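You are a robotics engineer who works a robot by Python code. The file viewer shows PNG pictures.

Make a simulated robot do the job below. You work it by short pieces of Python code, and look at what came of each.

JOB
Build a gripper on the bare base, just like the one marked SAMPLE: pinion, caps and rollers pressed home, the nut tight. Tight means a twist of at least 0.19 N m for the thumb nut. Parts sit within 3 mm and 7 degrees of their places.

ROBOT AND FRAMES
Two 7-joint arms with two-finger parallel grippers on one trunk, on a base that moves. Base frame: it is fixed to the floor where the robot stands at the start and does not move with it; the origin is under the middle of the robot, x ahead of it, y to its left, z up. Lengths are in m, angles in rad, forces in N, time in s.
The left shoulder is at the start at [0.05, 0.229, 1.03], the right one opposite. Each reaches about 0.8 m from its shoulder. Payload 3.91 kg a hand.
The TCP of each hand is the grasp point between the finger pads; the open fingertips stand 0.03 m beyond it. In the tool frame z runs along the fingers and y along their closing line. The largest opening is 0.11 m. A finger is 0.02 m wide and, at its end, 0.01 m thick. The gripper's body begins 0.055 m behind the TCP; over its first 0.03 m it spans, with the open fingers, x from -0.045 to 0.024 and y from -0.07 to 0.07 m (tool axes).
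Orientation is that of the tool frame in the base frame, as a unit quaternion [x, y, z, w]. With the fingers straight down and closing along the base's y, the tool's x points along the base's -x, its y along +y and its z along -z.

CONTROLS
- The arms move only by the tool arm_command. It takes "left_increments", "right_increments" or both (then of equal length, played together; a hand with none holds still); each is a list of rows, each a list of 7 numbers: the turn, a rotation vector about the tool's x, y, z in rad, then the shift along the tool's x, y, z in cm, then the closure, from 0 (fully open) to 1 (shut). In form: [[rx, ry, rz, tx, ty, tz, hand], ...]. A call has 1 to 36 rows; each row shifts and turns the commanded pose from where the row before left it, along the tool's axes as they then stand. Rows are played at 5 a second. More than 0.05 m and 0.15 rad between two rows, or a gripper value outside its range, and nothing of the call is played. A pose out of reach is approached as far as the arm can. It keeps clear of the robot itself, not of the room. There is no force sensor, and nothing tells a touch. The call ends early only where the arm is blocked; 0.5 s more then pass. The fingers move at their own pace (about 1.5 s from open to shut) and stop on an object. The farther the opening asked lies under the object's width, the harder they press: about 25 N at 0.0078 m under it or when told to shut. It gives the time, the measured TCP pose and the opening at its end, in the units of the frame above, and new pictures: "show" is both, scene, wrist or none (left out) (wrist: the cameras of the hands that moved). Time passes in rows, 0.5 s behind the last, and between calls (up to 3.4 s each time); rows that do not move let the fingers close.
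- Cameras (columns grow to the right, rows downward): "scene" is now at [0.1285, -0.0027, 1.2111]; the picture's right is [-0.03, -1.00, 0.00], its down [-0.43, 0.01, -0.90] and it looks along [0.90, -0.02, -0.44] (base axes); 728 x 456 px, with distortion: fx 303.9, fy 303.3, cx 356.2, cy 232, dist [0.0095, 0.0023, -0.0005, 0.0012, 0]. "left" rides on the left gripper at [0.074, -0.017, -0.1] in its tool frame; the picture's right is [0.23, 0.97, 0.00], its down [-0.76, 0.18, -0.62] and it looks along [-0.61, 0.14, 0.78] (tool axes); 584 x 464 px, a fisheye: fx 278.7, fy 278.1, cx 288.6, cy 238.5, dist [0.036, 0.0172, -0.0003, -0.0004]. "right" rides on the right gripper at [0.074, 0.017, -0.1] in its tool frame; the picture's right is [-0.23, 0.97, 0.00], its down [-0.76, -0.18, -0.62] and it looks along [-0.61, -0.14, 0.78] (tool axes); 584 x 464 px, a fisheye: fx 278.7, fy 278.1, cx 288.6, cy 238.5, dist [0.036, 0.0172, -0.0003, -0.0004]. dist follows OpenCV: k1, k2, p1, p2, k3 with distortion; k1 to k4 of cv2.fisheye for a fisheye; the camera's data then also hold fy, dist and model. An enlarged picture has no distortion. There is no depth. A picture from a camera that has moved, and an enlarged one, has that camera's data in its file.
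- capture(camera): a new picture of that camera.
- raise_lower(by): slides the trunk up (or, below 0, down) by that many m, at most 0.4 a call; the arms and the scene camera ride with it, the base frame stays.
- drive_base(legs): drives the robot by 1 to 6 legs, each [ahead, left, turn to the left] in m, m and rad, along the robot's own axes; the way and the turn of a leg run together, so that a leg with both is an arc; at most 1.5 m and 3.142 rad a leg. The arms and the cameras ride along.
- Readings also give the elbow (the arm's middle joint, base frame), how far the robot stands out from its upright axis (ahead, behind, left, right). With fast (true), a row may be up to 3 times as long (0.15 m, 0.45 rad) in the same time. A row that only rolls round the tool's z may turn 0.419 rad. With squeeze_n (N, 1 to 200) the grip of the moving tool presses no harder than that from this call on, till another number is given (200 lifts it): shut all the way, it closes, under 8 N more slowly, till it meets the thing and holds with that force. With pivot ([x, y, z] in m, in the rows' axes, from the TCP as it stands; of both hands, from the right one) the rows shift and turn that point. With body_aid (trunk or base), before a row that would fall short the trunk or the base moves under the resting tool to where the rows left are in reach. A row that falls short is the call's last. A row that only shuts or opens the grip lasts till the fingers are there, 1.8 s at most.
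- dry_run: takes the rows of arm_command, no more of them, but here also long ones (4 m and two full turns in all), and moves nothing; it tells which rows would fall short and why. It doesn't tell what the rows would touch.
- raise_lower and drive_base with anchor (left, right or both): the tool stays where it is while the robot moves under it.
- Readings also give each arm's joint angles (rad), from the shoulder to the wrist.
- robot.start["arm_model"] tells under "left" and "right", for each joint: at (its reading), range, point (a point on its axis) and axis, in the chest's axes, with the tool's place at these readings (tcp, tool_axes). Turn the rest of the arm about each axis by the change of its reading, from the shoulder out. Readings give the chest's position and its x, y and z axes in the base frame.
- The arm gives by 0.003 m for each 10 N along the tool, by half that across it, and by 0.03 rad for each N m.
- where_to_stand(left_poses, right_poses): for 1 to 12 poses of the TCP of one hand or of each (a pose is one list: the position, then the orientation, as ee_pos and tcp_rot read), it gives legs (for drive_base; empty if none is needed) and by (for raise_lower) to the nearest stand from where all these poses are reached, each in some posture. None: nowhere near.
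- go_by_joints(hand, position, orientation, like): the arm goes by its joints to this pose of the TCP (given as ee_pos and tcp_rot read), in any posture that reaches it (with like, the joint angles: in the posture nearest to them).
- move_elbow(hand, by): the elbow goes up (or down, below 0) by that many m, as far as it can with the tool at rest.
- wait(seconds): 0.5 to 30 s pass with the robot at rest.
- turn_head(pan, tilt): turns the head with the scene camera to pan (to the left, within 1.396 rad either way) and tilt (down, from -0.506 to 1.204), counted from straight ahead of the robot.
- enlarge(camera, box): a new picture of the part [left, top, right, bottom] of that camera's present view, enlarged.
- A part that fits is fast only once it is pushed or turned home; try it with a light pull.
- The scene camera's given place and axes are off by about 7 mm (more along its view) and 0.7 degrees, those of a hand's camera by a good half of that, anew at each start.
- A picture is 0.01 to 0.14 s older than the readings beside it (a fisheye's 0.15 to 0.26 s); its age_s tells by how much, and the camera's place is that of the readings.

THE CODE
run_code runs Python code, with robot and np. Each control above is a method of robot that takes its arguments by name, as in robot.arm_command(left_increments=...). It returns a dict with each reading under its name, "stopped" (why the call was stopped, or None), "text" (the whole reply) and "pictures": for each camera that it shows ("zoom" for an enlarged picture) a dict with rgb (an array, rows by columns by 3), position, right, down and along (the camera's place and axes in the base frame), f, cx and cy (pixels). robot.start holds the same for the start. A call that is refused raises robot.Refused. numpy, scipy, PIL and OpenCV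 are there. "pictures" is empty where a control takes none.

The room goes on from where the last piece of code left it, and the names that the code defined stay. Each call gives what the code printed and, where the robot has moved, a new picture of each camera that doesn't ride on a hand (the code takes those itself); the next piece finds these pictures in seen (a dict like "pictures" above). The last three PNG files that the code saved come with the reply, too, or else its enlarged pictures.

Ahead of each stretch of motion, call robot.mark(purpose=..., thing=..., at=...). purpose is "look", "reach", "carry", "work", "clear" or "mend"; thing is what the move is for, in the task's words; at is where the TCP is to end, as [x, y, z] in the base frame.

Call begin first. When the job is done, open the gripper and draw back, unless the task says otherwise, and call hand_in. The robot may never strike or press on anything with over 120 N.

Request:
begin()

```text
The code runs in /workdir/runs/start0.
clock: 0.0
left_ee_pos: [0.4612, 0.1144, 1.1279]
left_tcp_rot: [0.001, 1.0, 0.0, 0.0]
left_gripper_width: 0.1098
left_joint angles: [2.114, 0.396, -1.454, 1.271, -1.154, 2.011, -2.142]
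left_elbow: [0.3001, 0.3288, 1.1845]
right_ee_pos: [0.3239, -0.1371, 1.064]
right_tcp_rot: [0.0, 1.0, 0.001, -0.001]
right_gripper_width: 0.1099
right_joint angles: [1.887, 0.654, -1.133, 1.988, -1.038, 2.011, -1.628]
right_elbow: [0.291, -0.403, 1.1195]
trunk travel left (down, up): [-0.25, 0.253]
robot x, y, heading: [-0.0006, 0.0011, 0.003]
stands out: [0.508, 0.295, 0.397, 0.471]
chest position: [-0.0011, 0.0002, 1.0295]
chest axes: [[1.0, 0.0, 0.0], [0.0, 1.0, 0.0], [0.0, 0.0, 1.0]]
head pan, tilt: [-0.026, 0.45]
at 0 s; pictures: scene
```

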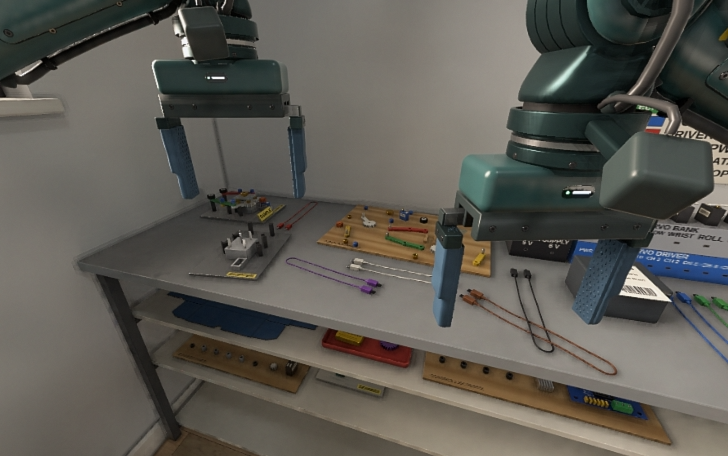

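```python
import json
print({k:(v if k not in('pictures','text') else None) for k,v in robot.start.items()})
from PIL import Image
def save(p,name):
    Image.fromarray(p['rgb']).save(name)
def show(p): print({k:(v if k!='rgb' else v.shape) for k,v in p.items()})
show(robot.start['pictures']['scene'])
Z={}
for n,b in dict(sample=[185,175,305,250],base=[180,210,300,290],parts=[310,190,500,290]).items():
    r=robot.enlarge(camera='scene',box=b)
    Z[n]=r['pictures']['zoom']; show(Z[n]); save(Z[n],n+'.png')
```

```text
{'stopped': None, 'text': None, 'clock': 0.0, 'left_ee_pos': [0.4612, 0.1144, 1.1279], 'left_tcp_rot': [0.001, 1.0, 0.0, 0.0], 'left_gripper_width': 0.1098, 'left_joint angles': [2.114, 0.396, -1.454, 1.271, -1.154, 2.011, -2.142], 'left_elbow': [0.3001, 0.3288, 1.1845], 'right_ee_pos': [0.3239, -0.1371, 1.064], 'right_tcp_rot': [0.0, 1.0, 0.001, -0.001], 'right_gripper_width': 0.1099, 'right_joint angles': [1.887, 0.654, -1.133, 1.988, -1.038, 2.011, -1.628], 'right_elbow': [0.291, -0.403, 1.1195], 'trunk travel left (down, up)': [-0.25, 0.253], 'robot x, y, heading': [-0.0006, 0.0011, 0.003], 'stands out': [0.508, 0.295, 0.397, 0.471], 'chest position': [-0.0011, 0.0002, 1.0295], 'chest axes': [[1.0, 0.0, 0.0], [0.0, 1.0, 0.0], [0.0, 0.0, 1.0]], 'head pan, tilt': [-0.026, 0.45], 'pictures': None, 'arm_model': {'left': {'at': [2.11307, 0.39619, -1.45334, 1.27147, -1.15331, 2.00992, -2.14152], 'range': [[-1.15192, 2.96706], [-0.40143, 2.56563], [-2.56563, 2.56563], [0.03491, 2.51327], [-2.86234, 2.86234], [-2.00713, 2.00713], [-3.00197, 3.00197]], 'point': [[0.05, 0.1646, 0.0], [0.05, 0.229, 0.0], [0.1235, 0.2649, 0.0443], [0.3003, 0.3303, 0.1536], [0.3608, 0.27, 0.2017], [0.4605, 0.1146, 0.2885], [0.4605, 0.1146, 0.2335]], 'axis': [[0.0, -1.0, 0.0], [-0.5161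, 0.0, 0.8565], [-0.7902, -0.3859, -0.4761], [0.5513, -0.1081, -0.8273], [-0.4889, 0.7616, -0.4253], [0.8415, 0.5402, 0.0], [-0.0001, 0.0002, 1.0]], 'slides': [False, False, False, False, False, False, False], 'tcp': [0.4605, 0.1146, 0.0985], 'tool_axes': [[-1.0, -0.0001, -0.0001], [-0.0001, 1.0, -0.0002], [0.0001, -0.0002, -1.0]]}, 'right': {'at': [1.88705, 0.65363, -1.13254, 1.98723, -1.03934, 2.00992, -1.62822], 'range': [[-1.15192, 2.96706], [-0.40143, 2.56563], [-2.56563, 2.56563], [0.03491, 2.51327], [-2.86234, 2.86234], [-2.00713, 2.00713], [-3.00197, 3.00197]], 'point': [[0.05, -0.1646, 0.0], [0.05, -0.229, 0.0], [0.1202, -0.2856, 0.023], [0.2917, -0.4031, 0.088], [0.3137, -0.3217, 0.1381], [0.3245, -0.1374, 0.2249], [0.3244, -0.1374, 0.1699]], 'axis': [[0.0, -1.0, 0.0], [0.3111, 0.0, -0.9504], [0.7545, -0.6081, 0.247], [-0.5269, -0.3369, 0.7803], [0.0526, 0.9034, 0.4256], [-0.9983, 0.058, 0.0004], [-0.0003, 0.0004, -1.0]], 'slides': [False, False, False, False, False, False, False], 'tcp': [0.3244, -0.1373, 0.0349], 'tool_axes': [[-1.0, 0.0005, 0.0003], [0.0005, 1.0, 0.0004], [-0.0003, 0.0004, -1.0]]}}}
{'position': array([ 0.1285, -0.0027,  1.2111]), 'right': array([-0.0269, -0.9996,  0.    ]), 'down': array([-0.4349,  0.0117, -0.9004]), 'along': array([ 0.9001, -0.0242, -0.4351]), 'f': 303.9, 'cx': 356.2, 'cy': 232.0, 'fy': 303.3, 'dist': array([ 0.0095,  0.0023, -0.0005,  0.0012,  0.    ]), 'model': 'radial', 'age_s': 0.05, 'rgb': (456, 728, 3)}
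{'position': array([ 0.1285, -0.0027,  1.2111]), 'right': array([-0.0269, -0.9996,  0.    ]), 'down': array([-0.4349,  0.0117, -0.9004]), 'along': array([ 0.9001, -0.0242, -0.4351]), 'f': 1834.5, 'cx': 1034.7, 'cy': 344.5, 'age_s': 0.05, 'rgb': (453, 728, 3)}
{'position': array([ 0.1285, -0.0027,  1.2111]), 'right': array([-0.0269, -0.9996,  0.    ]), 'down': array([-0.4349,  0.0117, -0.9004]), 'along': array([ 0.9001, -0.0242, -0.4351]), 'f': 1718.8, 'cx': 1020.2, 'cy': 124.4, 'age_s': 0.05, 'rgb': (453, 728, 3)}
{'position': array([ 0.1285, -0.0027,  1.2111]), 'right': array([-0.0269, -0.9996,  0.    ]), 'down': array([-0.4349,  0.0117, -0.9004]), 'along': array([ 0.9001, -0.0242, -0.4351]), 'f': 1167.8, 'cx': 177.6, 'cy': 195.7, 'age_s': 0.05, 'rgb': (453, 728, 3)}
at 0 s; pictures: sample.png, base.png, parts.png
```

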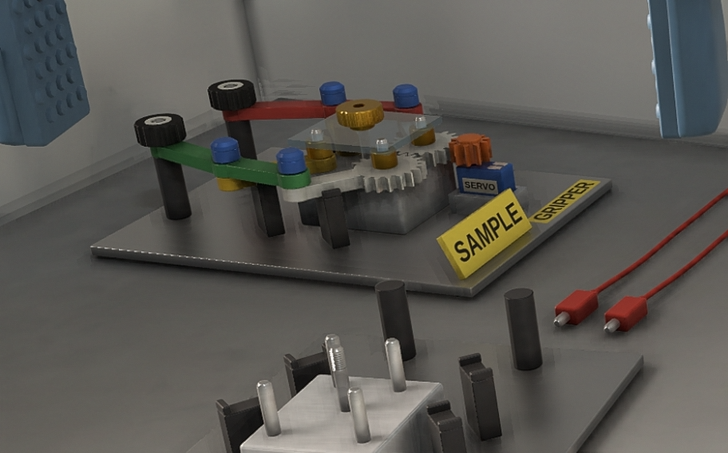

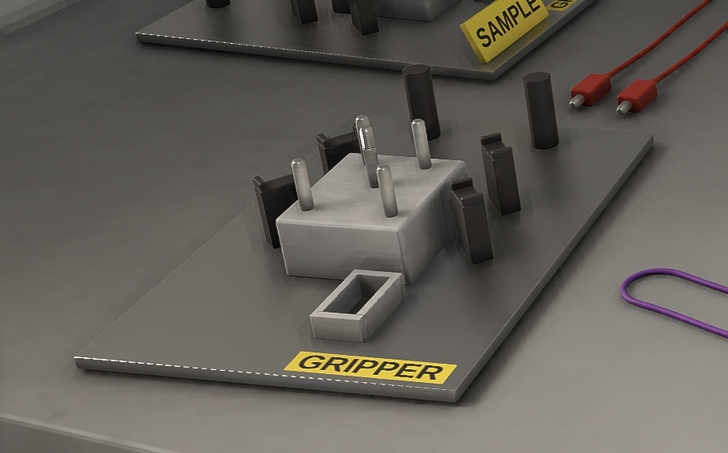

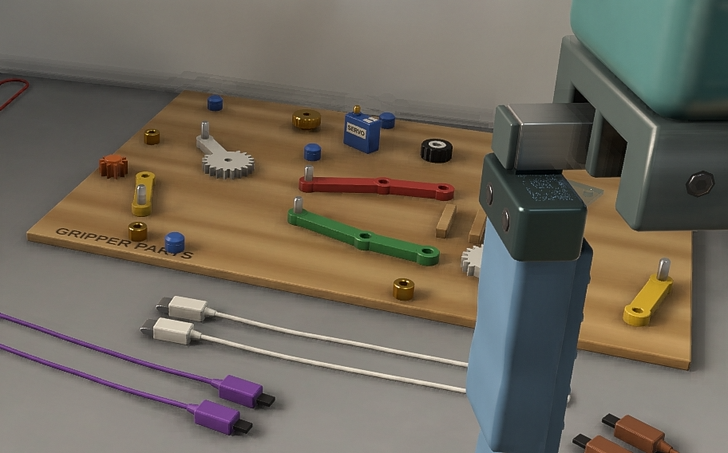

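```python
P={}
for c in ['left','right']:
    r=robot.capture(camera=c); P[c]=r['pictures'][c]; show(P[c]); save(P[c],c+'.png')
r=robot.enlarge(camera='scene',box=[200,183,275,230]); Z['s2']=r['pictures']['zoom']; show(Z['s2']); save(Z['s2'],'s2.png')
```

```text
{'position': array([0.3869, 0.0974, 1.2295]), 'right': array([-2.282e-01,  9.736e-01, -8.000e-04]), 'down': array([0.7609, 0.1788, 0.6238]), 'along': array([ 0.6074,  0.1417, -0.7816]), 'f': 278.7, 'cx': 288.6, 'cy': 238.5, 'fy': 278.1, 'dist': array([ 0.036 ,  0.0172, -0.0003, -0.0004]), 'model': 'fisheye', 'age_s': 0.204, 'rgb': (464, 584, 3)}
{'position': array([ 0.2503, -0.1207,  1.1655]), 'right': array([0.2289, 0.9734, 0.001 ]), 'down': array([ 0.762 , -0.1798,  0.6221]), 'along': array([ 0.6058, -0.1417, -0.7829]), 'f': 278.7, 'cx': 288.6, 'cy': 238.5, 'fy': 278.1, 'dist': array([ 0.036 ,  0.0172, -0.0003, -0.0004]), 'model': 'fisheye', 'age_s': 0.229, 'rgb': (464, 584, 3)}
{'position': array([ 0.1285, -0.0027,  1.2111]), 'right': array([-0.0269, -0.9996,  0.    ]), 'down': array([-0.4349,  0.0117, -0.9004]), 'along': array([ 0.9001, -0.0242, -0.4351]), 'f': 2928.2, 'cx': 1507.2, 'cy': 472.1, 'age_s': 0.05, 'rgb': (453, 728, 3)}
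at 0 s; pictures: left.png, right.png, s2.png
```

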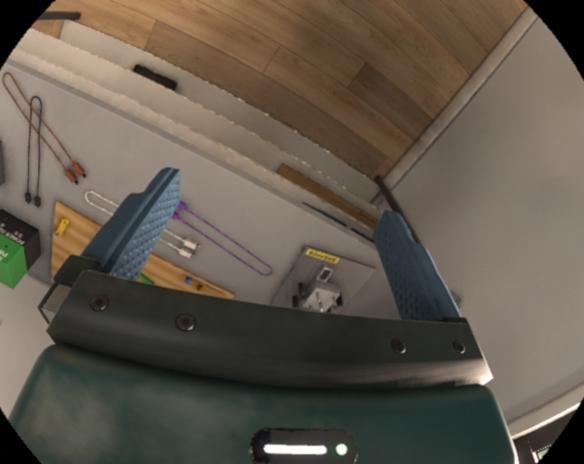

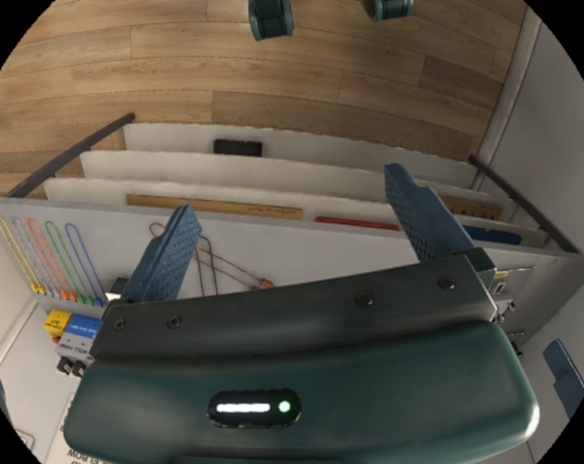

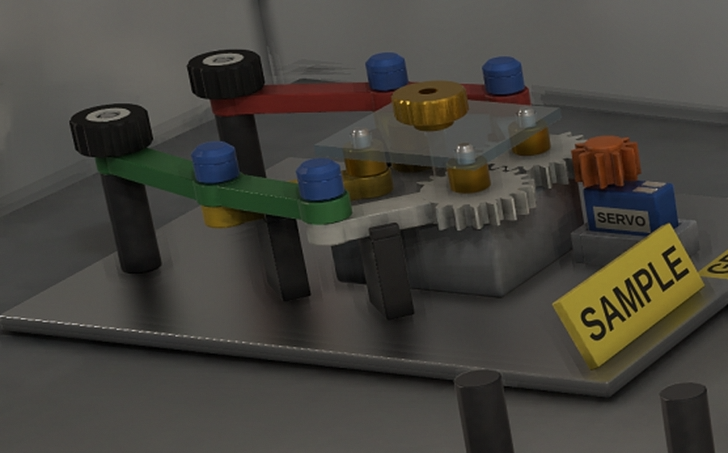

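```python
import cv2
from scipy.spatial.transform import Rotation as Rot
np.set_printoptions(precision=4,suppress=True,linewidth=150)
def Kof(p): return np.array([[p['f'],0,p['cx']],[0,p.get('fy',p['f']),p['cy']],[0,0,1.]])
def Rof(p): return np.stack([p['right'],p['down'],p['along']],1)
def ray(p,u,v):
    K=Kof(p); pt=np.array([[[u,v]]],float)
    if p.get('model')=='fisheye': n=cv2.fisheye.undistortPoints(pt,K,np.array(p['dist'],float))[0,0]
    elif 'dist' in p: n=cv2.undistortPoints(pt,K,np.array(p['dist'],float))[0,0]
    else: n=np.array([(u-p['cx'])/p['f'],(v-p['cy'])/p.get('fy',p['f'])])
    d=Rof(p)@np.array([n[0],n[1],1.]); return np.array(p['position'],float),d/np.linalg.norm(d)
def onz(p,u,v,z):
    o,d=ray(p,u,v); return o+d*(z-o[2])/d[2]
def tri(*obs):
    A=np.zeros((3,3));b=np.zeros(3);rs=[ray(*x) for x in obs]
    for o,d in rs:
        M=np.eye(3)-np.outer(d,d);A+=M;b+=M@o
    X=np.linalg.solve(A,b)
    return X,[round(float(np.linalg.norm(np.cross(X-o,d)))*1000,2) for o,d in rs]
def proj(p,X):
    X=np.atleast_2d(np.array(X,float)); c=(X-p['position'])@Rof(p); K=Kof(p)
    if p.get('model')=='fisheye': uv=cv2.fisheye.projectPoints(c[None],np.zeros(3),np.zeros(3),K,np.array(p['dist'],float))[0].reshape(-1,2)
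    elif 'dist' in p: uv=cv2.projectPoints(c,np.zeros(3),np.zeros(3),K,np.array(p['dist'],float))[0].reshape(-1,2)
    else: uv=np.stack([K[0,0]*c[:,0]/c[:,2]+K[0,2],K[1,1]*c[:,1]/c[:,2]+K[1,2]],1)
    return uv
def zoom(cam,box,name):
    r=robot.enlarge(camera=cam,box=[int(round(b)) for b in box]); Z[name]=r['pictures']['zoom']; save(Z[name],name+'.png'); return Z[name]
zoom('left',[260,230,390,325],'lb')
zoom('left',[40,180,280,320],'lp')
zoom('scene',[60,160,480,420],'ov')
```

```text
at 0 s; pictures: lb.png, lp.png, ov.png
```

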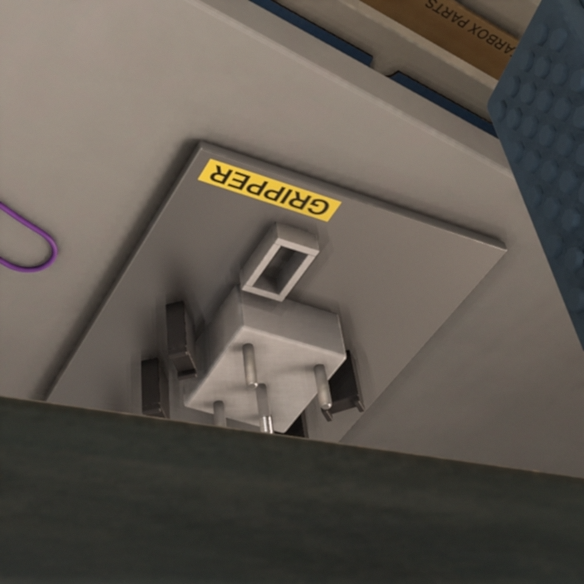

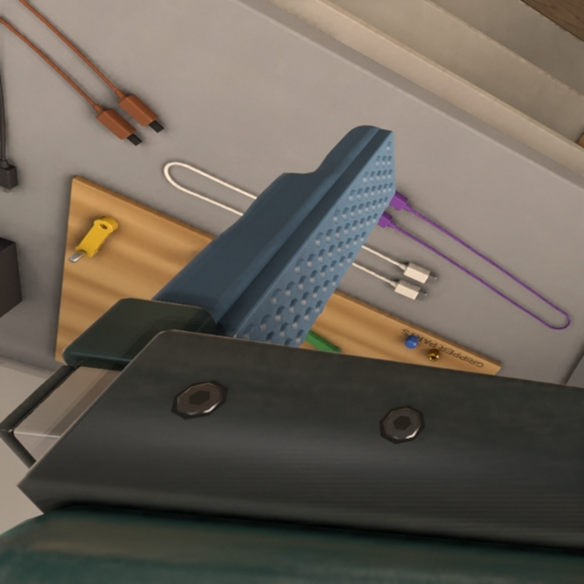

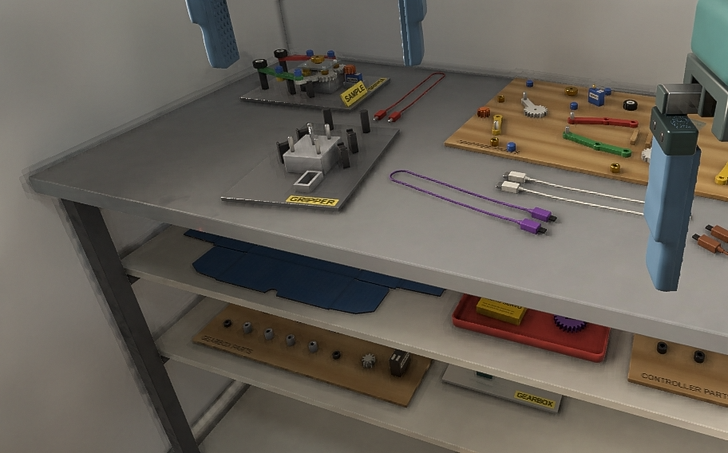

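```python
print(tri((Z['base'],75,358),(Z['lb'],507,249)))
print(tri((Z['base'],457,392),(Z['lb'],201,142)))
print(tri((Z['parts'],27,236),(Z['lp'],500,364)))
print(tri((Z['parts'],691,362),(Z['lp'],74,177)))
print(tri((Z['parts'],175,238),(Z['lp'],411,343)))
S0=robot.start['pictures']['scene']
z=0.80
for n,(u,v) in dict(corner=(77,263),edge=(728,425),edge2=(400,335),backl=(212,190)).items(): print(n,onz(S0,u,v,z))
```

```text
(array([0.7653, 0.3894, 0.7963]), [0.05, 0.05])
(array([0.7277, 0.2145, 0.8014]), [0.21, 0.21])
(array([0.9163, 0.0888, 0.7989]), [1.92, 1.92])
(array([ 0.7298, -0.3398,  0.8028]), [1.8, 1.8])
(array([ 0.8871, -0.0223,  0.811 ]), [1.5, 1.5])
corner [0.8155 0.6915 0.8   ]
edge [ 0.3759 -0.5015  0.8   ]
edge2 [ 0.5441 -0.0937  0.8   ]
backl [1.4158 0.5902 0.8   ]
at 0 s; pictures: none, as the robot has not moved
```

```python
n_=np.array([0.938,-0.345,0]);t_=np.array([0.345,0.938,0])
def nt(X): return np.array([X@n_,X@t_,X[2]])
for n,(u,v,z) in dict(bl=(180,92,.8),fl=(27,236,.8),fr=(691,362,.8),cap1=(215,101,.808),sp1=(152,133,.808),pinion=(113,162,.808),gear=(228,160,.806),nut=(306,117,.81),servo=(362,135,.81),cap2=(388,118,.808),roller=(437,146,.81),red=(383,182,.806),green=(364,237,.806),sp=(403,286,.808),link2=(650,295,.806),link1=(143,195,.806),cover=(585,190,.81)).items():
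    X=onz(Z['parts'],u,v,z); print(n,X,nt(X))
for n,(u,v,z) in dict(c1=(75,358,.8),c2=(457,392,.8),c3=(653,134,.8),stud=(372,186,.83),sc1=(135,35,.8),sc2=(497,72,.8)).items():
    X=onz(Z['base'],u,v,z); print(n,X,nt(X))
for n,(u,v,z) in dict(c1=(90,247,.8),c2=(470,288,.8),c3=(612,180,.8),nut=(360,112,.86)).items():
    X=onz(Z['sample'],u,v,z); print(n,X,nt(X))
q=(Rot.from_euler('z',-0.352)*Rot.from_quat([0,1,0,0])).as_quat()
for X in [[0.83,0.28,0.85],[1.05,-0.15,0.83],[0.9,-0.2,0.83]]:
    print(robot.where_to_stand(left_poses=[X+list(q)])['text'])
print(robot.where_to_stand(left_poses=[[0.83,0.28,0.85]+list(q)],right_poses=[[1.05,-0.15,0.83]+list(q)]))
```

```text
bl [ 1.2151 -0.0343  0.8   ] [1.1516 0.387  0.8   ]
fl [0.9121 0.09   0.8   ] [0.8245 0.3991 0.8   ]
fr [ 0.7315 -0.3398  0.8   ] [ 0.8034 -0.0664  0.8   ]
cap1 [ 1.1689 -0.0663  0.808 ] [1.1193 0.341  0.808 ]
sp1 [ 1.0916 -0.0057  0.808 ] [1.0259 0.3712 0.808 ]
pinion [1.0292 0.0276 0.808 ] [0.9559 0.381  0.808 ]
gear [ 1.0352 -0.07    0.806 ] [0.9952 0.2915 0.806 ]
nut [ 1.121  -0.1472  0.81  ] [1.1023 0.2487 0.81  ]
servo [ 1.0772 -0.1914  0.81  ] [1.0765 0.1921 0.81  ]
cap2 [ 1.1214 -0.223   0.808 ] [1.1289 0.1777 0.808 ]
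roller [ 1.0511 -0.2521  0.81  ] [1.0729 0.1261 0.81  ]
red [ 0.9877 -0.1937  0.806 ] [0.9933 0.1591 0.806 ]
green [ 0.8923 -0.1618  0.806 ] [0.8928 0.1561 0.806 ]
sp [ 0.8164 -0.1754  0.808 ] [0.8263 0.1171 0.808 ]
link2 [ 0.8032 -0.3412  0.806 ] [ 0.8712 -0.0429  0.806 ]
link1 [0.9686 0.0023 0.806 ] [0.9077 0.3364 0.806 ]
cover [ 0.96 -0.35  0.81] [1.0212 0.0029 0.81  ]
c1 [0.7596 0.386  0.8   ] [0.5793 0.6241 0.8   ]
c2 [0.7296 0.2154 0.8   ] [0.6101 0.4537 0.8   ]
c3 [0.9723 0.1742 0.8   ] [0.8519 0.4989 0.8   ]
stud [0.858  0.2853 0.83  ] [0.7064 0.5636 0.83  ]
sc1 [1.1202 0.5161 0.8   ] [0.8726 0.8706 0.8   ]
sc2 [1.0578 0.2794 0.8   ] [0.8959 0.627  0.8   ]
c1 [1.1233 0.5174 0.8   ] [0.8751 0.8729 0.8   ]
c2 [1.0587 0.283  0.8   ] [0.8954 0.6307 0.8   ]
c3 [1.2252 0.2352 0.8   ] [1.068  0.6433 0.8   ]
nut [1.1842 0.3713 0.86  ] [0.9826 0.7568 0.86  ]
legs: [[0.3, 0.0, 0.0]]
by: 0.0
legs: [[0.3, 0.0, 0.0], [0.0, 0.0, -1.571]]
by: 0.0
legs: [[0.225, -0.15, 0.0], [0.0, 0.0, -1.047]]
by: 0.0
{'stopped': None, 'text': 'legs: [[0.375, 0.225, 0.0], [0.0, 0.0, 0.524]]\nby: 0.0', 'legs': [[0.375, 0.225, 0.0], [0.0, 0.0, 0.524]], 'by': 0.0, 'pictures': {}}
at 0 s; pictures: scene
```

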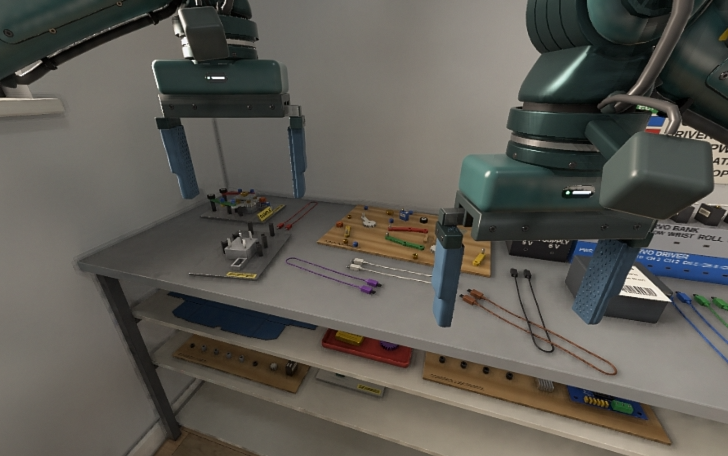

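```python
zoom('right',[200,0,480,200],'rb')
pr=P['right'];pl=P['left']
print('wheel',onz(pr,272,38,0.05),onz(pr,388,20,0.05))
print('corner',tri((S0,77,263),(pr,583,255)))
print('leg foot',tri((S0,176,437),(pr,472,158)),onz(pr,472,158,0),onz(pr,131,117,0),onz(pl,378,177,0),onz(S0,176,437,0))
for u,v in [(10,200),(150,208),(300,221),(450,240),(560,253)]: X=onz(pr,u,v,0.795); print(X,nt(X))
for X in [[1.17,-0.066,0.83],[1.12,-0.22,0.83],[1.2,-0.2,0.83],[1.25,-0.1,0.83],[1.3,-0.1,0.83],[1.1,-0.6,0.83]]:
  for h in ['left_poses','right_poses']:
    r=robot.where_to_stand(**{h:[X+list(q)]})
    print(X,h,r.get('legs'),r.get('by'), nt(np.array(r['legs'][0][:2]+[0])) if r.get('legs') else None)
```

```text
wheel [ 0.1994 -0.1691  0.05  ] [0.2058 0.2624 0.05  ]
corner (array([1.0062, 0.8828, 0.6601]), [24.15, 24.15])
leg foot (array([ 0.8606,  0.6691, -0.0022]), [3.98, 3.98]) [0.8635 0.6708 0.    ] [ 0.3152 -0.8571  0.    ] [0.8575 0.6646 0.    ] [0.8551 0.6649 0.    ]
[ 0.3031 -0.7305  0.795 ] [ 0.5364 -0.5807  0.795 ]
[ 0.4197 -0.3993  0.795 ] [ 0.5314 -0.2298  0.795 ]
[ 0.5059 -0.1615  0.795 ] [0.5303 0.0231 0.795 ]
[0.6108 0.1092 0.795 ] [0.5353 0.3131 0.795 ]
[0.7382 0.4626 0.795 ] [0.5328 0.6886 0.795 ]
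[1.17, -0.066, 0.83] left_poses None None None
[1.17, -0.066, 0.83] right_poses None None None
[1.12, -0.22, 0.83] left_poses None None None
[1.12, -0.22, 0.83] right_poses None None None
[1.2, -0.2, 0.83] left_poses None None None
[1.2, -0.2, 0.83] right_poses None None None
[1.25, -0.1, 0.83] left_poses None None None
[1.25, -0.1, 0.83] right_poses None None None
[1.3, -0.1, 0.83] left_poses None None None
[1.3, -0.1, 0.83] right_poses None None None
[1.1, -0.6, 0.83] left_poses None None None
[1.1, -0.6, 0.83] right_poses None None None
at 0 s; pictures: scene, rb.png
```

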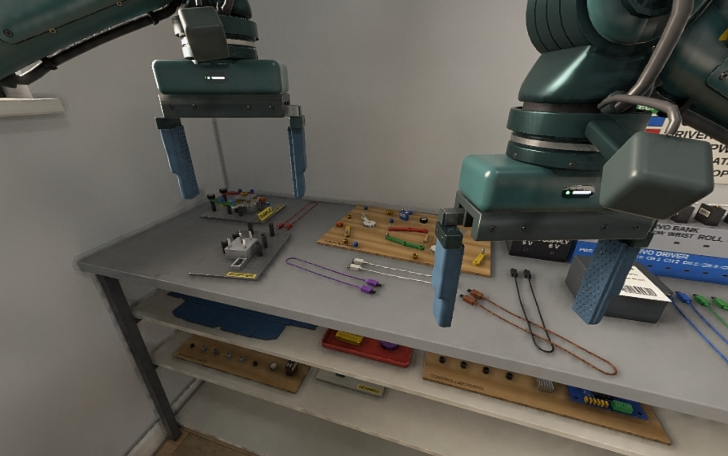

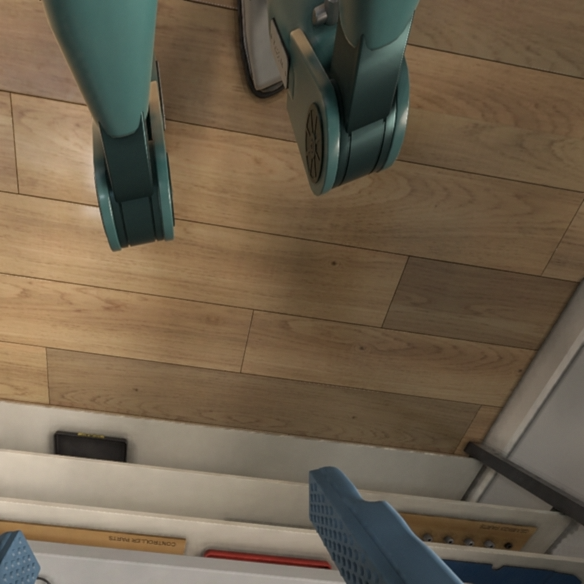

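```python
from scipy.optimize import least_squares
AM=robot.start['arm_model']
def fk(side,qj,allp=False):
    m=AM[side]; Rr=np.eye(3); tt=np.zeros(3); pts=[]; axs=[]
    for i in range(7):
        p0=np.array(m['point'][i]); a=np.array(m['axis'][i]); a=a/np.linalg.norm(a)
        pts.append(Rr@p0+tt); axs.append(Rr@a)
        Ri=Rot.from_rotvec(a*(qj[i]-m['at'][i])).as_matrix()
        tt=Rr@(p0-Ri@p0)+tt; Rr=Rr@Ri
    pos=Rr@np.array(m['tcp'])+tt; Rt=Rr@np.array(m['tool_axes']).T
    return (pos,Rt,np.array(pts),np.array(axs)) if allp else (pos,Rt)
def ik(side,pos,Rt,q0,margin=0.03,iters=100):
    rg=np.array(AM[side]['range']); lo=rg[:,0]+margin; hi=rg[:,1]-margin
    qj=np.clip(np.array(q0,float),lo,hi)
    for it in range(iters):
        p,Rc,pts,axs=fk(side,qj,True)
        e=np.r_[pos-p,0.3*Rot.from_matrix(Rt@Rc.T).as_rotvec()]
        if np.linalg.norm(e)<2e-5: break
        J=np.vstack([np.cross(axs,p-pts).T,0.3*axs.T])
        free=np.ones(7)
        for _ in range(3):
            Jf=J*free; dq=Jf.T@np.linalg.solve(Jf@Jf.T+1e-4*np.eye(6),e)
            bad=((qj<=lo+1e-9)&(dq<0))|((qj>=hi-1e-9)&(dq>0))
            if not bad.any(): break
            free[bad]=0
        dq*=min(1,0.3/max(np.abs(dq).max(),1e-9)); qj=np.clip(qj+dq,lo,hi)
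    return qj,np.linalg.norm(e)
for s in ['left','right']:
    pts=np.array(AM[s]['point']); print(np.linalg.norm(pts[3]-pts[1]),np.linalg.norm(pts[5]-pts[3]))
    for e in [0.035,0.2,0.4,0.6]:
        qq=np.array(AM[s]['at']);qq[3]=e; _,_,pp,_=fk(s,qq,True); print(e,np.linalg.norm(pp[5]-pp[1]))
    p,Rt,pp,_=fk(s,np.zeros(7),True); print(p,Rt,pp)
def Rdown(yaw,tilt=0):
    # camera on the near side when facing 'yaw'; tilt>0: fingers point away
    return (Rot.from_euler('z',yaw)*Rot.from_euler('y',-tilt)*Rot.from_quat([0,1,0,0])).as_matrix()
for X in [[1.17,-0.066,0.83],[1.12,-0.22,0.83],[1.08,-0.19,0.83]]:
  for tl in [0,0.15,0.3,0.45,0.6]:
    qq=list(Rot.from_matrix(Rdown(-0.352,tl)).as_quat())
    r=robot.where_to_stand(right_poses=[X+qq])
    print(X,tl,r.get('legs'),r.get('by'), nt(np.array(r['legs'][0][:2]+[0])) if r.get('legs') else None)
```

```text
0.31065212054644015 0.3006468692669192
0.035 0.6105940085544682
0.2 0.610936099889224
0.4 0.6057825578616786
0.6 0.5945779226140543
[ 0.0499  0.229  -0.8   ] [[-1.     -0.0002 -0.0001]
 [-0.0002  1.      0.    ]
 [ 0.0001  0.     -1.    ]] [[ 0.05    0.1646  0.    ]
 [ 0.05    0.229   0.    ]
 [ 0.05    0.229  -0.093 ]
 [ 0.07    0.229  -0.31  ]
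 [ 0.05    0.229  -0.406 ]
 [ 0.0499  0.229  -0.61  ]
 [ 0.05    0.229  -0.665 ]]
0.3106021571077703 0.3006891085490128
0.035 0.6105850723379741
0.2 0.6109292527707869
0.4 0.6057782765540488
0.6 0.5945762189594138
[ 0.0502 -0.229  -0.8   ] [[-1.     -0.0001  0.0003]
 [-0.0001  1.      0.0002]
 [-0.0003  0.0002 -1.    ]] [[ 0.05   -0.1646  0.    ]
 [ 0.05   -0.229   0.    ]
 [ 0.05   -0.229  -0.0931]
 [ 0.07   -0.2289 -0.31  ]
 [ 0.05   -0.229  -0.406 ]
 [ 0.0501 -0.2289 -0.61  ]
 [ 0.0501 -0.229  -0.665 ]]
[1.17, -0.066, 0.83] 0 None None None
[1.17, -0.066, 0.83] 0.15 None None None
[1.17, -0.066, 0.83] 0.3 [[0.375, 0.225, 0.0], [0.0, 0.0, 1.047]] 0.0 [0.2741 0.3404 0.    ]
[1.17, -0.066, 0.83] 0.45 [[0.375, 0.225, 0.0], [0.0, 0.0, 1.047]] 0.0 [0.2741 0.3404 0.    ]
[1.17, -0.066, 0.83] 0.6 [[0.375, 0.225, 0.0], [0.0, 0.0, 1.047]] 0.0 [0.2741 0.3404 0.    ]
[1.12, -0.22, 0.83] 0 None None None
[1.12, -0.22, 0.83] 0.15 None None None
[1.12, -0.22, 0.83] 0.3 [[0.3, 0.0, 0.0], [0.0, 0.0, 1.047]] 0.0 [0.2814 0.1035 0.    ]
[1.12, -0.22, 0.83] 0.45 [[0.3, 0.0, 0.0], [0.0, 0.0, 1.047]] 0.0 [0.2814 0.1035 0.    ]
[1.12, -0.22, 0.83] 0.6 [[0.3, 0.0, 0.0], [0.0, 0.0, 1.047]] 0.0 [0.2814 0.1035 0.    ]
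[1.08, -0.19, 0.83] 0 [[0.3, 0.0, 0.0], [0.0, 0.0, 1.047]] 0.0 [0.2814 0.1035 0.    ]
[1.08, -0.19, 0.83] 0.15 [[0.3, 0.0, 0.0], [0.0, 0.0, 1.047]] 0.0 [0.2814 0.1035 0.    ]
[1.08, -0.19, 0.83] 0.3 [[0.3, 0.0, 0.0], [0.0, 0.0, 1.047]] 0.0 [0.2814 0.1035 0.    ]
[1.08, -0.19, 0.83] 0.45 [[0.3, 0.0, 0.0], [0.0, 0.0, 1.047]] 0.0 [0.2814 0.1035 0.    ]
[1.08, -0.19, 0.83] 0.6 [[0.375, 0.225, 0.0], [0.0, 0.0, 0.524]] 0.0 [0.2741 0.3404 0.    ]
at 0 s; pictures: scene
```

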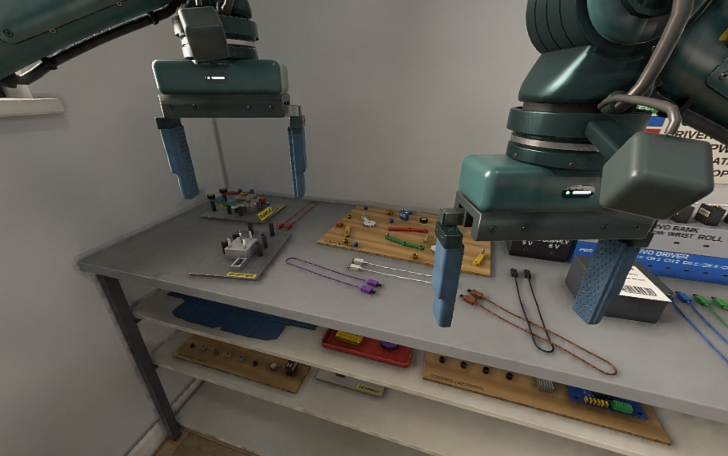

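```python
robot.mark(purpose='look',thing='gripper parts',at=robot.start['right_ee_pos'])
r=robot.turn_head(pan=-0.8,tilt=0.6)
print(r['text']); S1=r['pictures']['scene']; show(S1)
uv=proj(S1,[[1.215,-0.034,.8],[0.912,0.09,.8],[0.73,-0.34,.8],[1.04,-0.47,.8]]); print(uv)
b=[max(0,uv[:,0].min()-10),uv[:,1].min()-15,uv[:,0].max()+15,uv[:,1].max()+10]
zoom('scene',b,'parts2')
```

```text
clock: 1.5
left_ee_pos: [0.4612, 0.1144, 1.1279]
left_tcp_rot: [0.001, 1.0, 0.0, 0.0]
left_gripper_width: 0.1098
left_joint angles: [2.114, 0.396, -1.454, 1.271, -1.154, 2.011, -2.142]
left_elbow: [0.3001, 0.3288, 1.1845]
right_ee_pos: [0.3239, -0.1371, 1.064]
right_tcp_rot: [0.0, 1.0, 0.001, -0.001]
right_gripper_width: 0.1099
right_joint angles: [1.887, 0.654, -1.133, 1.988, -1.04, 2.011, -1.628]
right_elbow: [0.291, -0.403, 1.1195]
trunk travel left (down, up): [-0.25, 0.253]
robot x, y, heading: [-0.0006, 0.0011, 0.003]
stands out: [0.508, 0.295, 0.397, 0.471]
chest position: [-0.0011, 0.0002, 1.0295]
chest axes: [[1.0, 0.0, 0.0], [0.0, 1.0, 0.0], [0.0, 0.0, 1.0]]
head pan, tilt: [-0.798, 0.6]
{'position': array([ 0.0957, -0.0682,  1.1965]), 'right': array([-0.7161, -0.6979,  0.    ]), 'down': array([-0.3941,  0.4044, -0.8253]), 'along': array([ 0.576 , -0.591 , -0.5647]), 'f': 303.9, 'cx': 356.2, 'cy': 232.0, 'fy': 303.3, 'dist': array([ 0.0095,  0.0023, -0.0005,  0.0012,  0.    ]), 'model': 'radial', 'age_s': 0.053, 'rgb': (456, 728, 3)}
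[[ 58.2229 195.7627]
 [  0.0658 267.3912]
 [248.9957 218.7647]
 [236.4746 169.3179]]
at 2 s; pictures: scene, parts2.png
```

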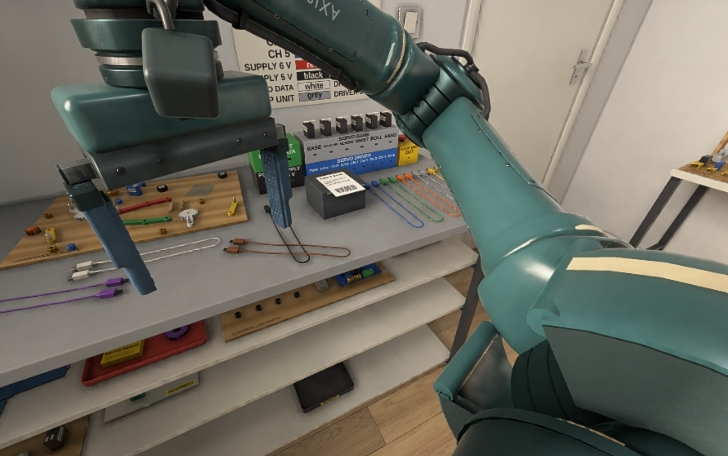

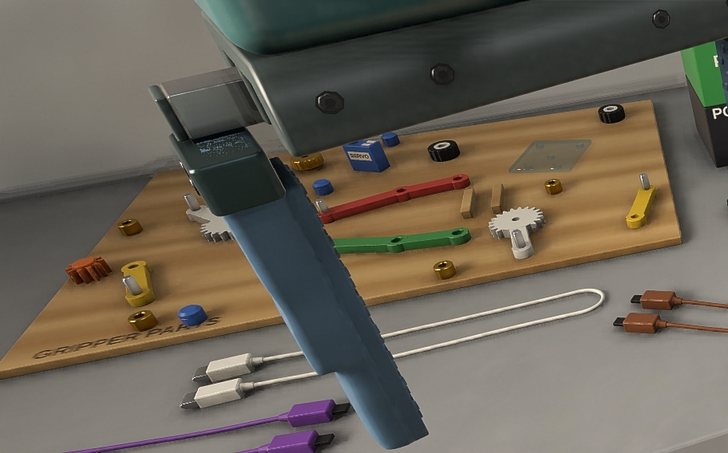

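```python
zoom('scene',[150,160,255,230],'parts3')
for n,(u,v,z) in dict(roller2=(611,112,.81),cover=(551,156,.803),sp4=(553,185,.808),gear2=(517,220,.806),link2=(640,208,.806),roller1=(443,149,.81),cap2=(391,137,.808),nut=(306,160,.81),br=(652,101,.8),fr=(680,238,.8)).items():
    X=onz(Z['parts2'],u,v,z); print(n,X,nt(X))
print('shelf corners')
for nm,a,b in [('top',(466,221),None),('s1',(478,257),(81,152)),('s2',(465,300),(45,181))]:
    for z in [0.795,0.65,0.6,0.55,0.5,0.45,0.4]: print(nm,z,nt(onz(S1,*a,z)))
for nm,a,b in [('s3',(449,352),(125,123)),('s2',(465,300),(81,152)),('s1',(478,257),(45,181))]:
    X,e=tri((S1,*a),(pr,*b)); print(nm,nt(X),e)
zoom('scene',[380,200,728,456],'body')
```

```text
roller2 [ 1.0082 -0.4083  0.81  ] [ 1.0865 -0.0351  0.81  ]
cover [ 0.9633 -0.3208  0.803 ] [1.0142 0.0314 0.803 ]
sp4 [ 0.8899 -0.2932  0.808 ] [0.9359 0.032  0.808 ]
gear2 [ 0.852  -0.2444  0.806 ] [0.8835 0.0647 0.806 ]
link2 [ 0.7935 -0.3312  0.806 ] [ 0.8586 -0.0369  0.806 ]
roller1 [ 1.0424 -0.2462  0.81  ] [1.0627 0.1287 0.81  ]
cap2 [ 1.117  -0.2188  0.808 ] [1.1232 0.1801 0.808 ]
nut [ 1.1136 -0.1424  0.81  ] [1.0937 0.2506 0.81  ]
br [ 1.0276 -0.465   0.8   ] [ 1.1243 -0.0816  0.8   ]
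fr [ 0.73   -0.3345  0.8   ] [ 0.8002 -0.0619  0.8   ]
shelf corners
top 0.795 [ 0.5691 -0.5484  0.795 ]
top 0.65 [ 0.7338 -0.7353  0.65  ]
top 0.6 [ 0.7905 -0.7997  0.6   ]
top 0.55 [ 0.8473 -0.8642  0.55  ]
top 0.5 [ 0.9041 -0.9286  0.5   ]
top 0.45 [ 0.9608 -0.993   0.45  ]
top 0.4 [ 1.0176 -1.0575  0.4   ]
s1 0.795 [ 0.4497 -0.4726  0.795 ]
s1 0.65 [ 0.5712 -0.6321  0.65  ]
s1 0.6 [ 0.6131 -0.6871  0.6   ]
s1 0.55 [ 0.655  -0.7421  0.55  ]
s1 0.5 [ 0.6969 -0.7971  0.5   ]
s1 0.45 [ 0.7388 -0.8521  0.45  ]
s1 0.4 [ 0.7807 -0.9071  0.4   ]
s2 0.795 [ 0.3686 -0.3648  0.795 ]
s2 0.65 [ 0.4608 -0.4853  0.65  ]
s2 0.6 [ 0.4925 -0.5269  0.6   ]
s2 0.55 [ 0.5243 -0.5685  0.55  ]
s2 0.5 [ 0.5561 -0.61    0.5   ]
s2 0.45 [ 0.5879 -0.6516  0.45  ]
s2 0.4 [ 0.6197 -0.6932  0.4   ]
s3 [ 0.5438 -0.5819  0.2619] [8.09, 8.09]
s2 [ 0.5666 -0.6203  0.4793] [5.35, 5.35]
s1 [ 0.5905 -0.6547  0.622 ] [5.55, 5.55]
at 2 s; pictures: parts3.png, body.png
```

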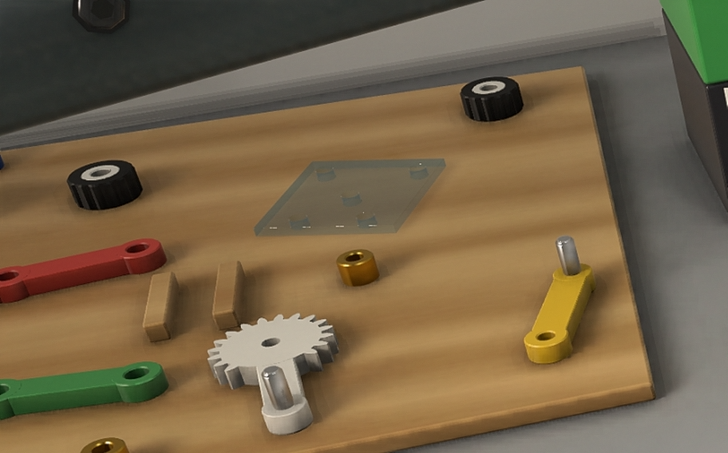

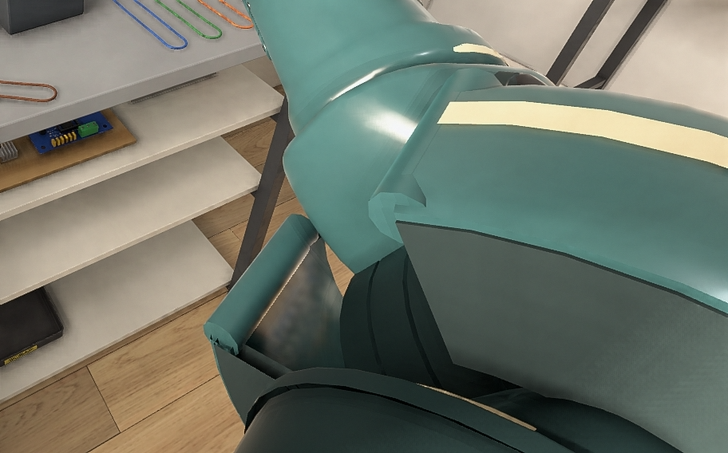

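```python
th=1.03
d=0.275*n_[:2]+0.19*t_[:2]
c,s=np.cos(-th/2),np.sin(-th/2)
leg=(th/2)/np.sin(th/2)*np.array([[c,-s],[s,c]])@d
print(d,leg)
robot.mark(purpose='reach',thing='stand beside the bench for the gripper parts and base',at=[0.61,0.29,1.064])
r=robot.drive_base(legs=[[float(leg[0]),float(leg[1]),th]])
print(r['text']); S2=r['pictures']['scene']; show(S2)
print(nt(np.array(r['robot x, y, heading'])))
```

```text
[0.3235 0.0833] [ 0.3373 -0.0908]
clock: 4.7
left_ee_pos: [0.4682, 0.5348, 1.1287]
left_tcp_rot: [-0.489, 0.872, 0.0, 0.0]
left_gripper_width: 0.1098
left_joint angles: [2.114, 0.396, -1.454, 1.271, -1.154, 2.011, -2.142]
left_elbow: [0.2011, 0.5138, 1.1861]
right_ee_pos: [0.611, 0.2872, 1.064]
right_tcp_rot: [-0.488, 0.873, 0.0, 0.0]
right_gripper_width: 0.1099
right_joint angles: [1.887, 0.653, -1.133, 1.988, -1.038, 2.011, -1.628]
right_elbow: [0.8223, 0.1218, 1.117]
trunk travel left (down, up): [-0.25, 0.253]
robot x, y, heading: [0.3243, 0.0831, 1.022]
stands out: [0.507, 0.295, 0.397, 0.471]
chest position: [0.3245, 0.0838, 1.0296]
chest axes: [[0.5232, 0.8522, 0.0001], [-0.8522, 0.5232, 0.0001], [0.0, -0.0002, 1.0]]
head pan, tilt: [-0.798, 0.6]
{'position': array([0.4331, 0.1288, 1.1965]), 'right': array([ 0.22  , -0.9755, -0.0002]), 'down': array([-0.5509, -0.1241, -0.8253]), 'along': array([ 0.8051,  0.1816, -0.5647]), 'f': 303.9, 'cx': 356.2, 'cy': 232.0, 'fy': 303.3, 'dist': array([ 0.0095,  0.0023, -0.0005,  0.0012,  0.    ]), 'model': 'radial', 'age_s': 0.045, 'rgb': (456, 728, 3)}
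[0.2755 0.1898 1.022 ]
at 5 s; pictures: scene
```

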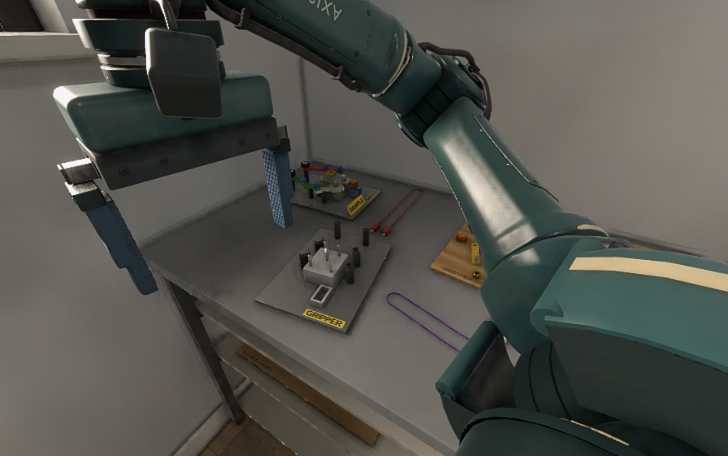

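```python
zoom('scene',[275,215,395,320],'base2')
zoom('scene',[285,155,390,220],'sample2')
r=robot.capture(camera='right'); P['r2']=r['pictures']['right']; save(P['r2'],'r2.png')
```

```text
at 5 s; pictures: base2.png, sample2.png, r2.png
```

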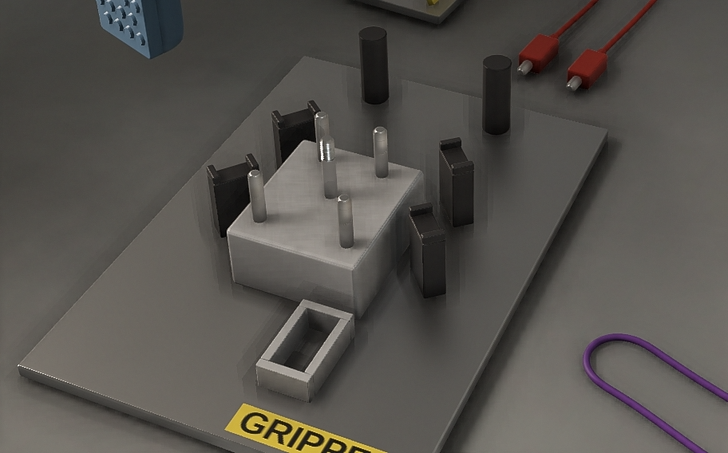

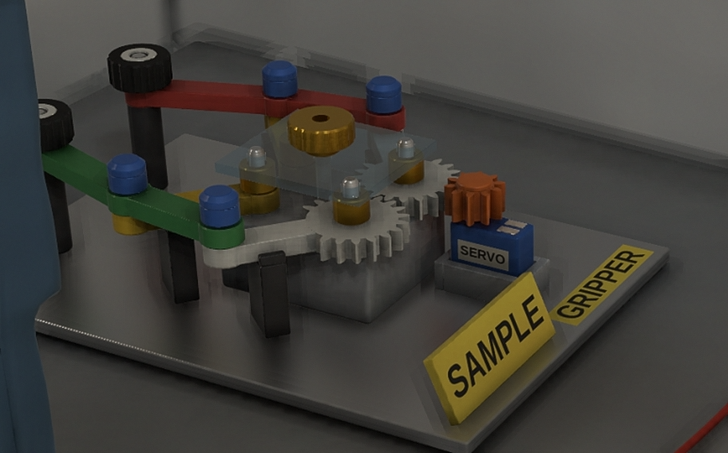

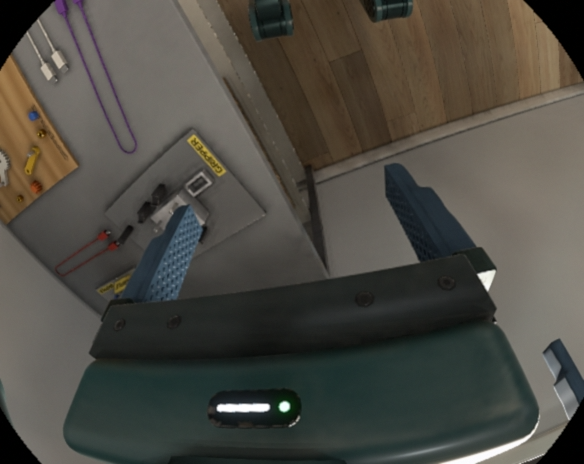

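```python
zoom('scene',[295,222,380,290],'base3')
zoom('scene',[312,168,368,205],'sample3')
zoom('right',[95,120,275,270],'rbase')
r=robot.capture(camera='left'); P['l2']=r['pictures']['left']
```

```text
at 5 s; pictures: base3.png, sample3.png, rbase.png
```

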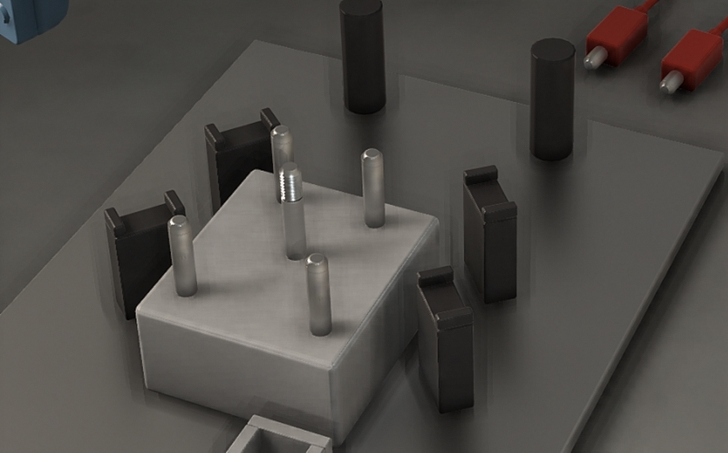

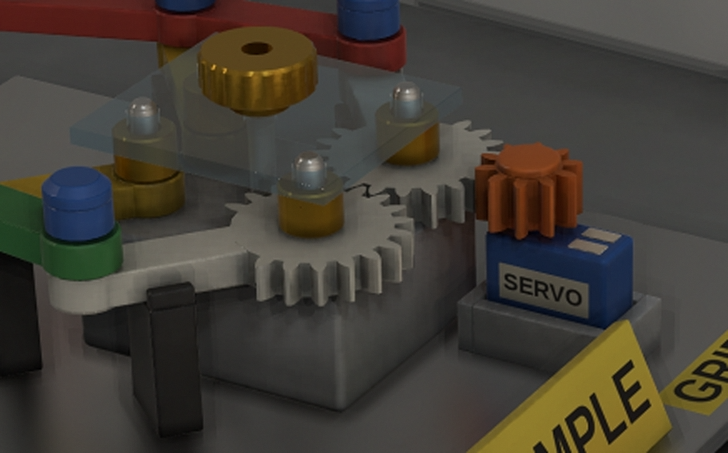

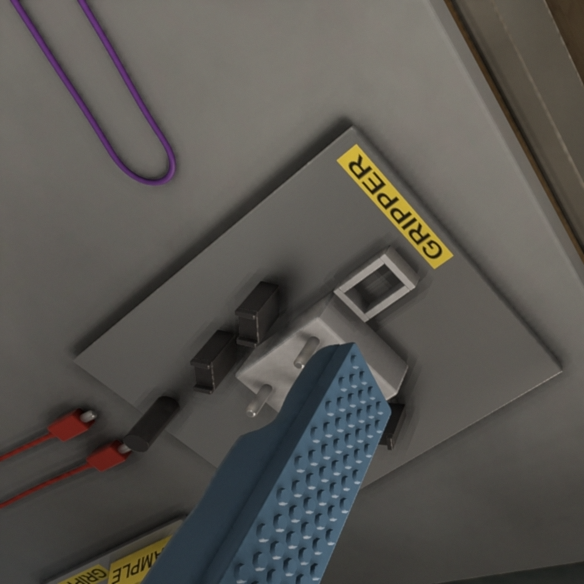

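```python
OBS={
'RLt':[('base',298,161),('base3',178,221),('base2',254,174),('lb',327,407)],
'RRt':[('base',384,168),('base3',316,259),('base2',344,197),('lb',254,384),('rbase',298,364)],
'FRt':[('base',418,122),('base3',372,154),('base2',380,131),('rbase',252,413)],
'FLt':[('base',362,118),('base3',281,131),('base2',321,116)],
'STt':[('base',366,130),('base3',290,168),('base2',326,140)],
'RLb':[('base',306,206),('base3',186,290),('base2',259,218)],
'RRb':[('base',391,213),('base3',321,328),('base2',347,243)],
'FRb':[('base',424,165),('base3',375,222),('base2',382,173)],
'STb':[('base',374,184),('base3',296,254),('base2',331,194)],
'pk_rl':[('base',310,316),('base2',256,363),('lb',319,250),('rbase',416,286)],
'pk_rr':[('base',361,319),('base2',307,377),('lb',277,238),('rbase',385,253)],
'pk_fr':[('base',403,273),('base2',354,315),('lb',242,290),('rbase',335,291)],
'pk_fl':[('base',356,269),('base2',304,301),('lb',281,301),('rbase',365,321)],
'pl_rl':[('base',75,358),('base2',18,366),('lb',507,249),('rbase',562,371)],
'pl_rr':[('base',457,392),('lb',201,142),('rbase',352,128)],
'pl_fr':[('base',653,134),('base2',608,130),('base3',723,153),('rbase',74,358)],
'pl_fl':[('base2',305,57),('base3',254,41)],
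'colR':[('base',537,77),('base2',497,62),('base3',552,48),('rbase',137,442)],
'colL':[('base',416,70),('base2',373,34),('base3',361,5)],
'blk_rl':[('base',277,221),('base2',228,234),('base3',137,308),('lb',346,354)],
'blk_rr':[('base',399,231),('base2',353,266),('base3',331,364),('lb',241,327)],
'blk_fr':[('base',465,163),('base2',422,172),('base3',438,220),('lb',184,404),('rbase',236,375)],
}
for k,v in OBS.items():
    if k=='pl_fl': continue
    X,e=tri(*[(Z[n],a,b) for n,a,b in v]); print(k,X,e)
```

```text
RLt [0.8262 0.3028 0.8604] [0.88, 1.99, 2.19, 4.57]
RRt [0.8109 0.2596 0.8658] [2.02, 0.73, 0.68, 4.74, 2.43]
FRt [0.8553 0.2574 0.865 ] [0.4, 1.49, 1.11, 2.19]
FLt [0.8642 0.2858 0.863 ] [0.74, 0.48, 0.36]
STt [0.8441 0.2769 0.8665] [0.87, 0.69, 0.25]
RLb [0.8179 0.2993 0.8414] [1.11, 0.68, 0.44]
RRb [0.8121 0.2598 0.8405] [1.08, 0.57, 0.51]
FRb [0.8565 0.2574 0.842 ] [1.23, 0.62, 0.69]
STb [0.8388 0.2751 0.8415] [1.49, 0.7, 0.81]
pk_rl [0.7593 0.2818 0.8216] [1.77, 1.0, 4.05, 2.26]
pk_rr [0.7555 0.2595 0.8222] [1.85, 0.56, 4.11, 2.88]
pk_fr [0.7922 0.2526 0.8227] [1.63, 1.64, 5.23, 3.04]
pk_fl [0.7955 0.2741 0.823 ] [1.53, 1.55, 4.92, 2.38]
pl_rl [0.75   0.3786 0.8081] [1.76, 1.24, 3.87, 1.47]
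pl_rr [0.7208 0.213  0.8065] [0.91, 2.29, 2.34]
pl_fr [0.9443 0.1691 0.8138] [0.77, 1.88, 2.13, 4.1]
colR [0.9352 0.2227 0.8518] [0.67, 1.68, 1.99, 3.32]
colL [0.9553 0.2889 0.8474] [1.05, 0.51, 0.59]
blk_rl [0.8149 0.3125 0.8359] [0.91, 2.39, 0.79, 3.28]
blk_rr [0.8096 0.2566 0.8331] [1.32, 1.57, 1.63, 3.72]
blk_fr [0.8627 0.241  0.8413] [1.8, 0.4, 0.88, 5.34, 3.38]
at 5 s; pictures: none, as the robot has not moved
```

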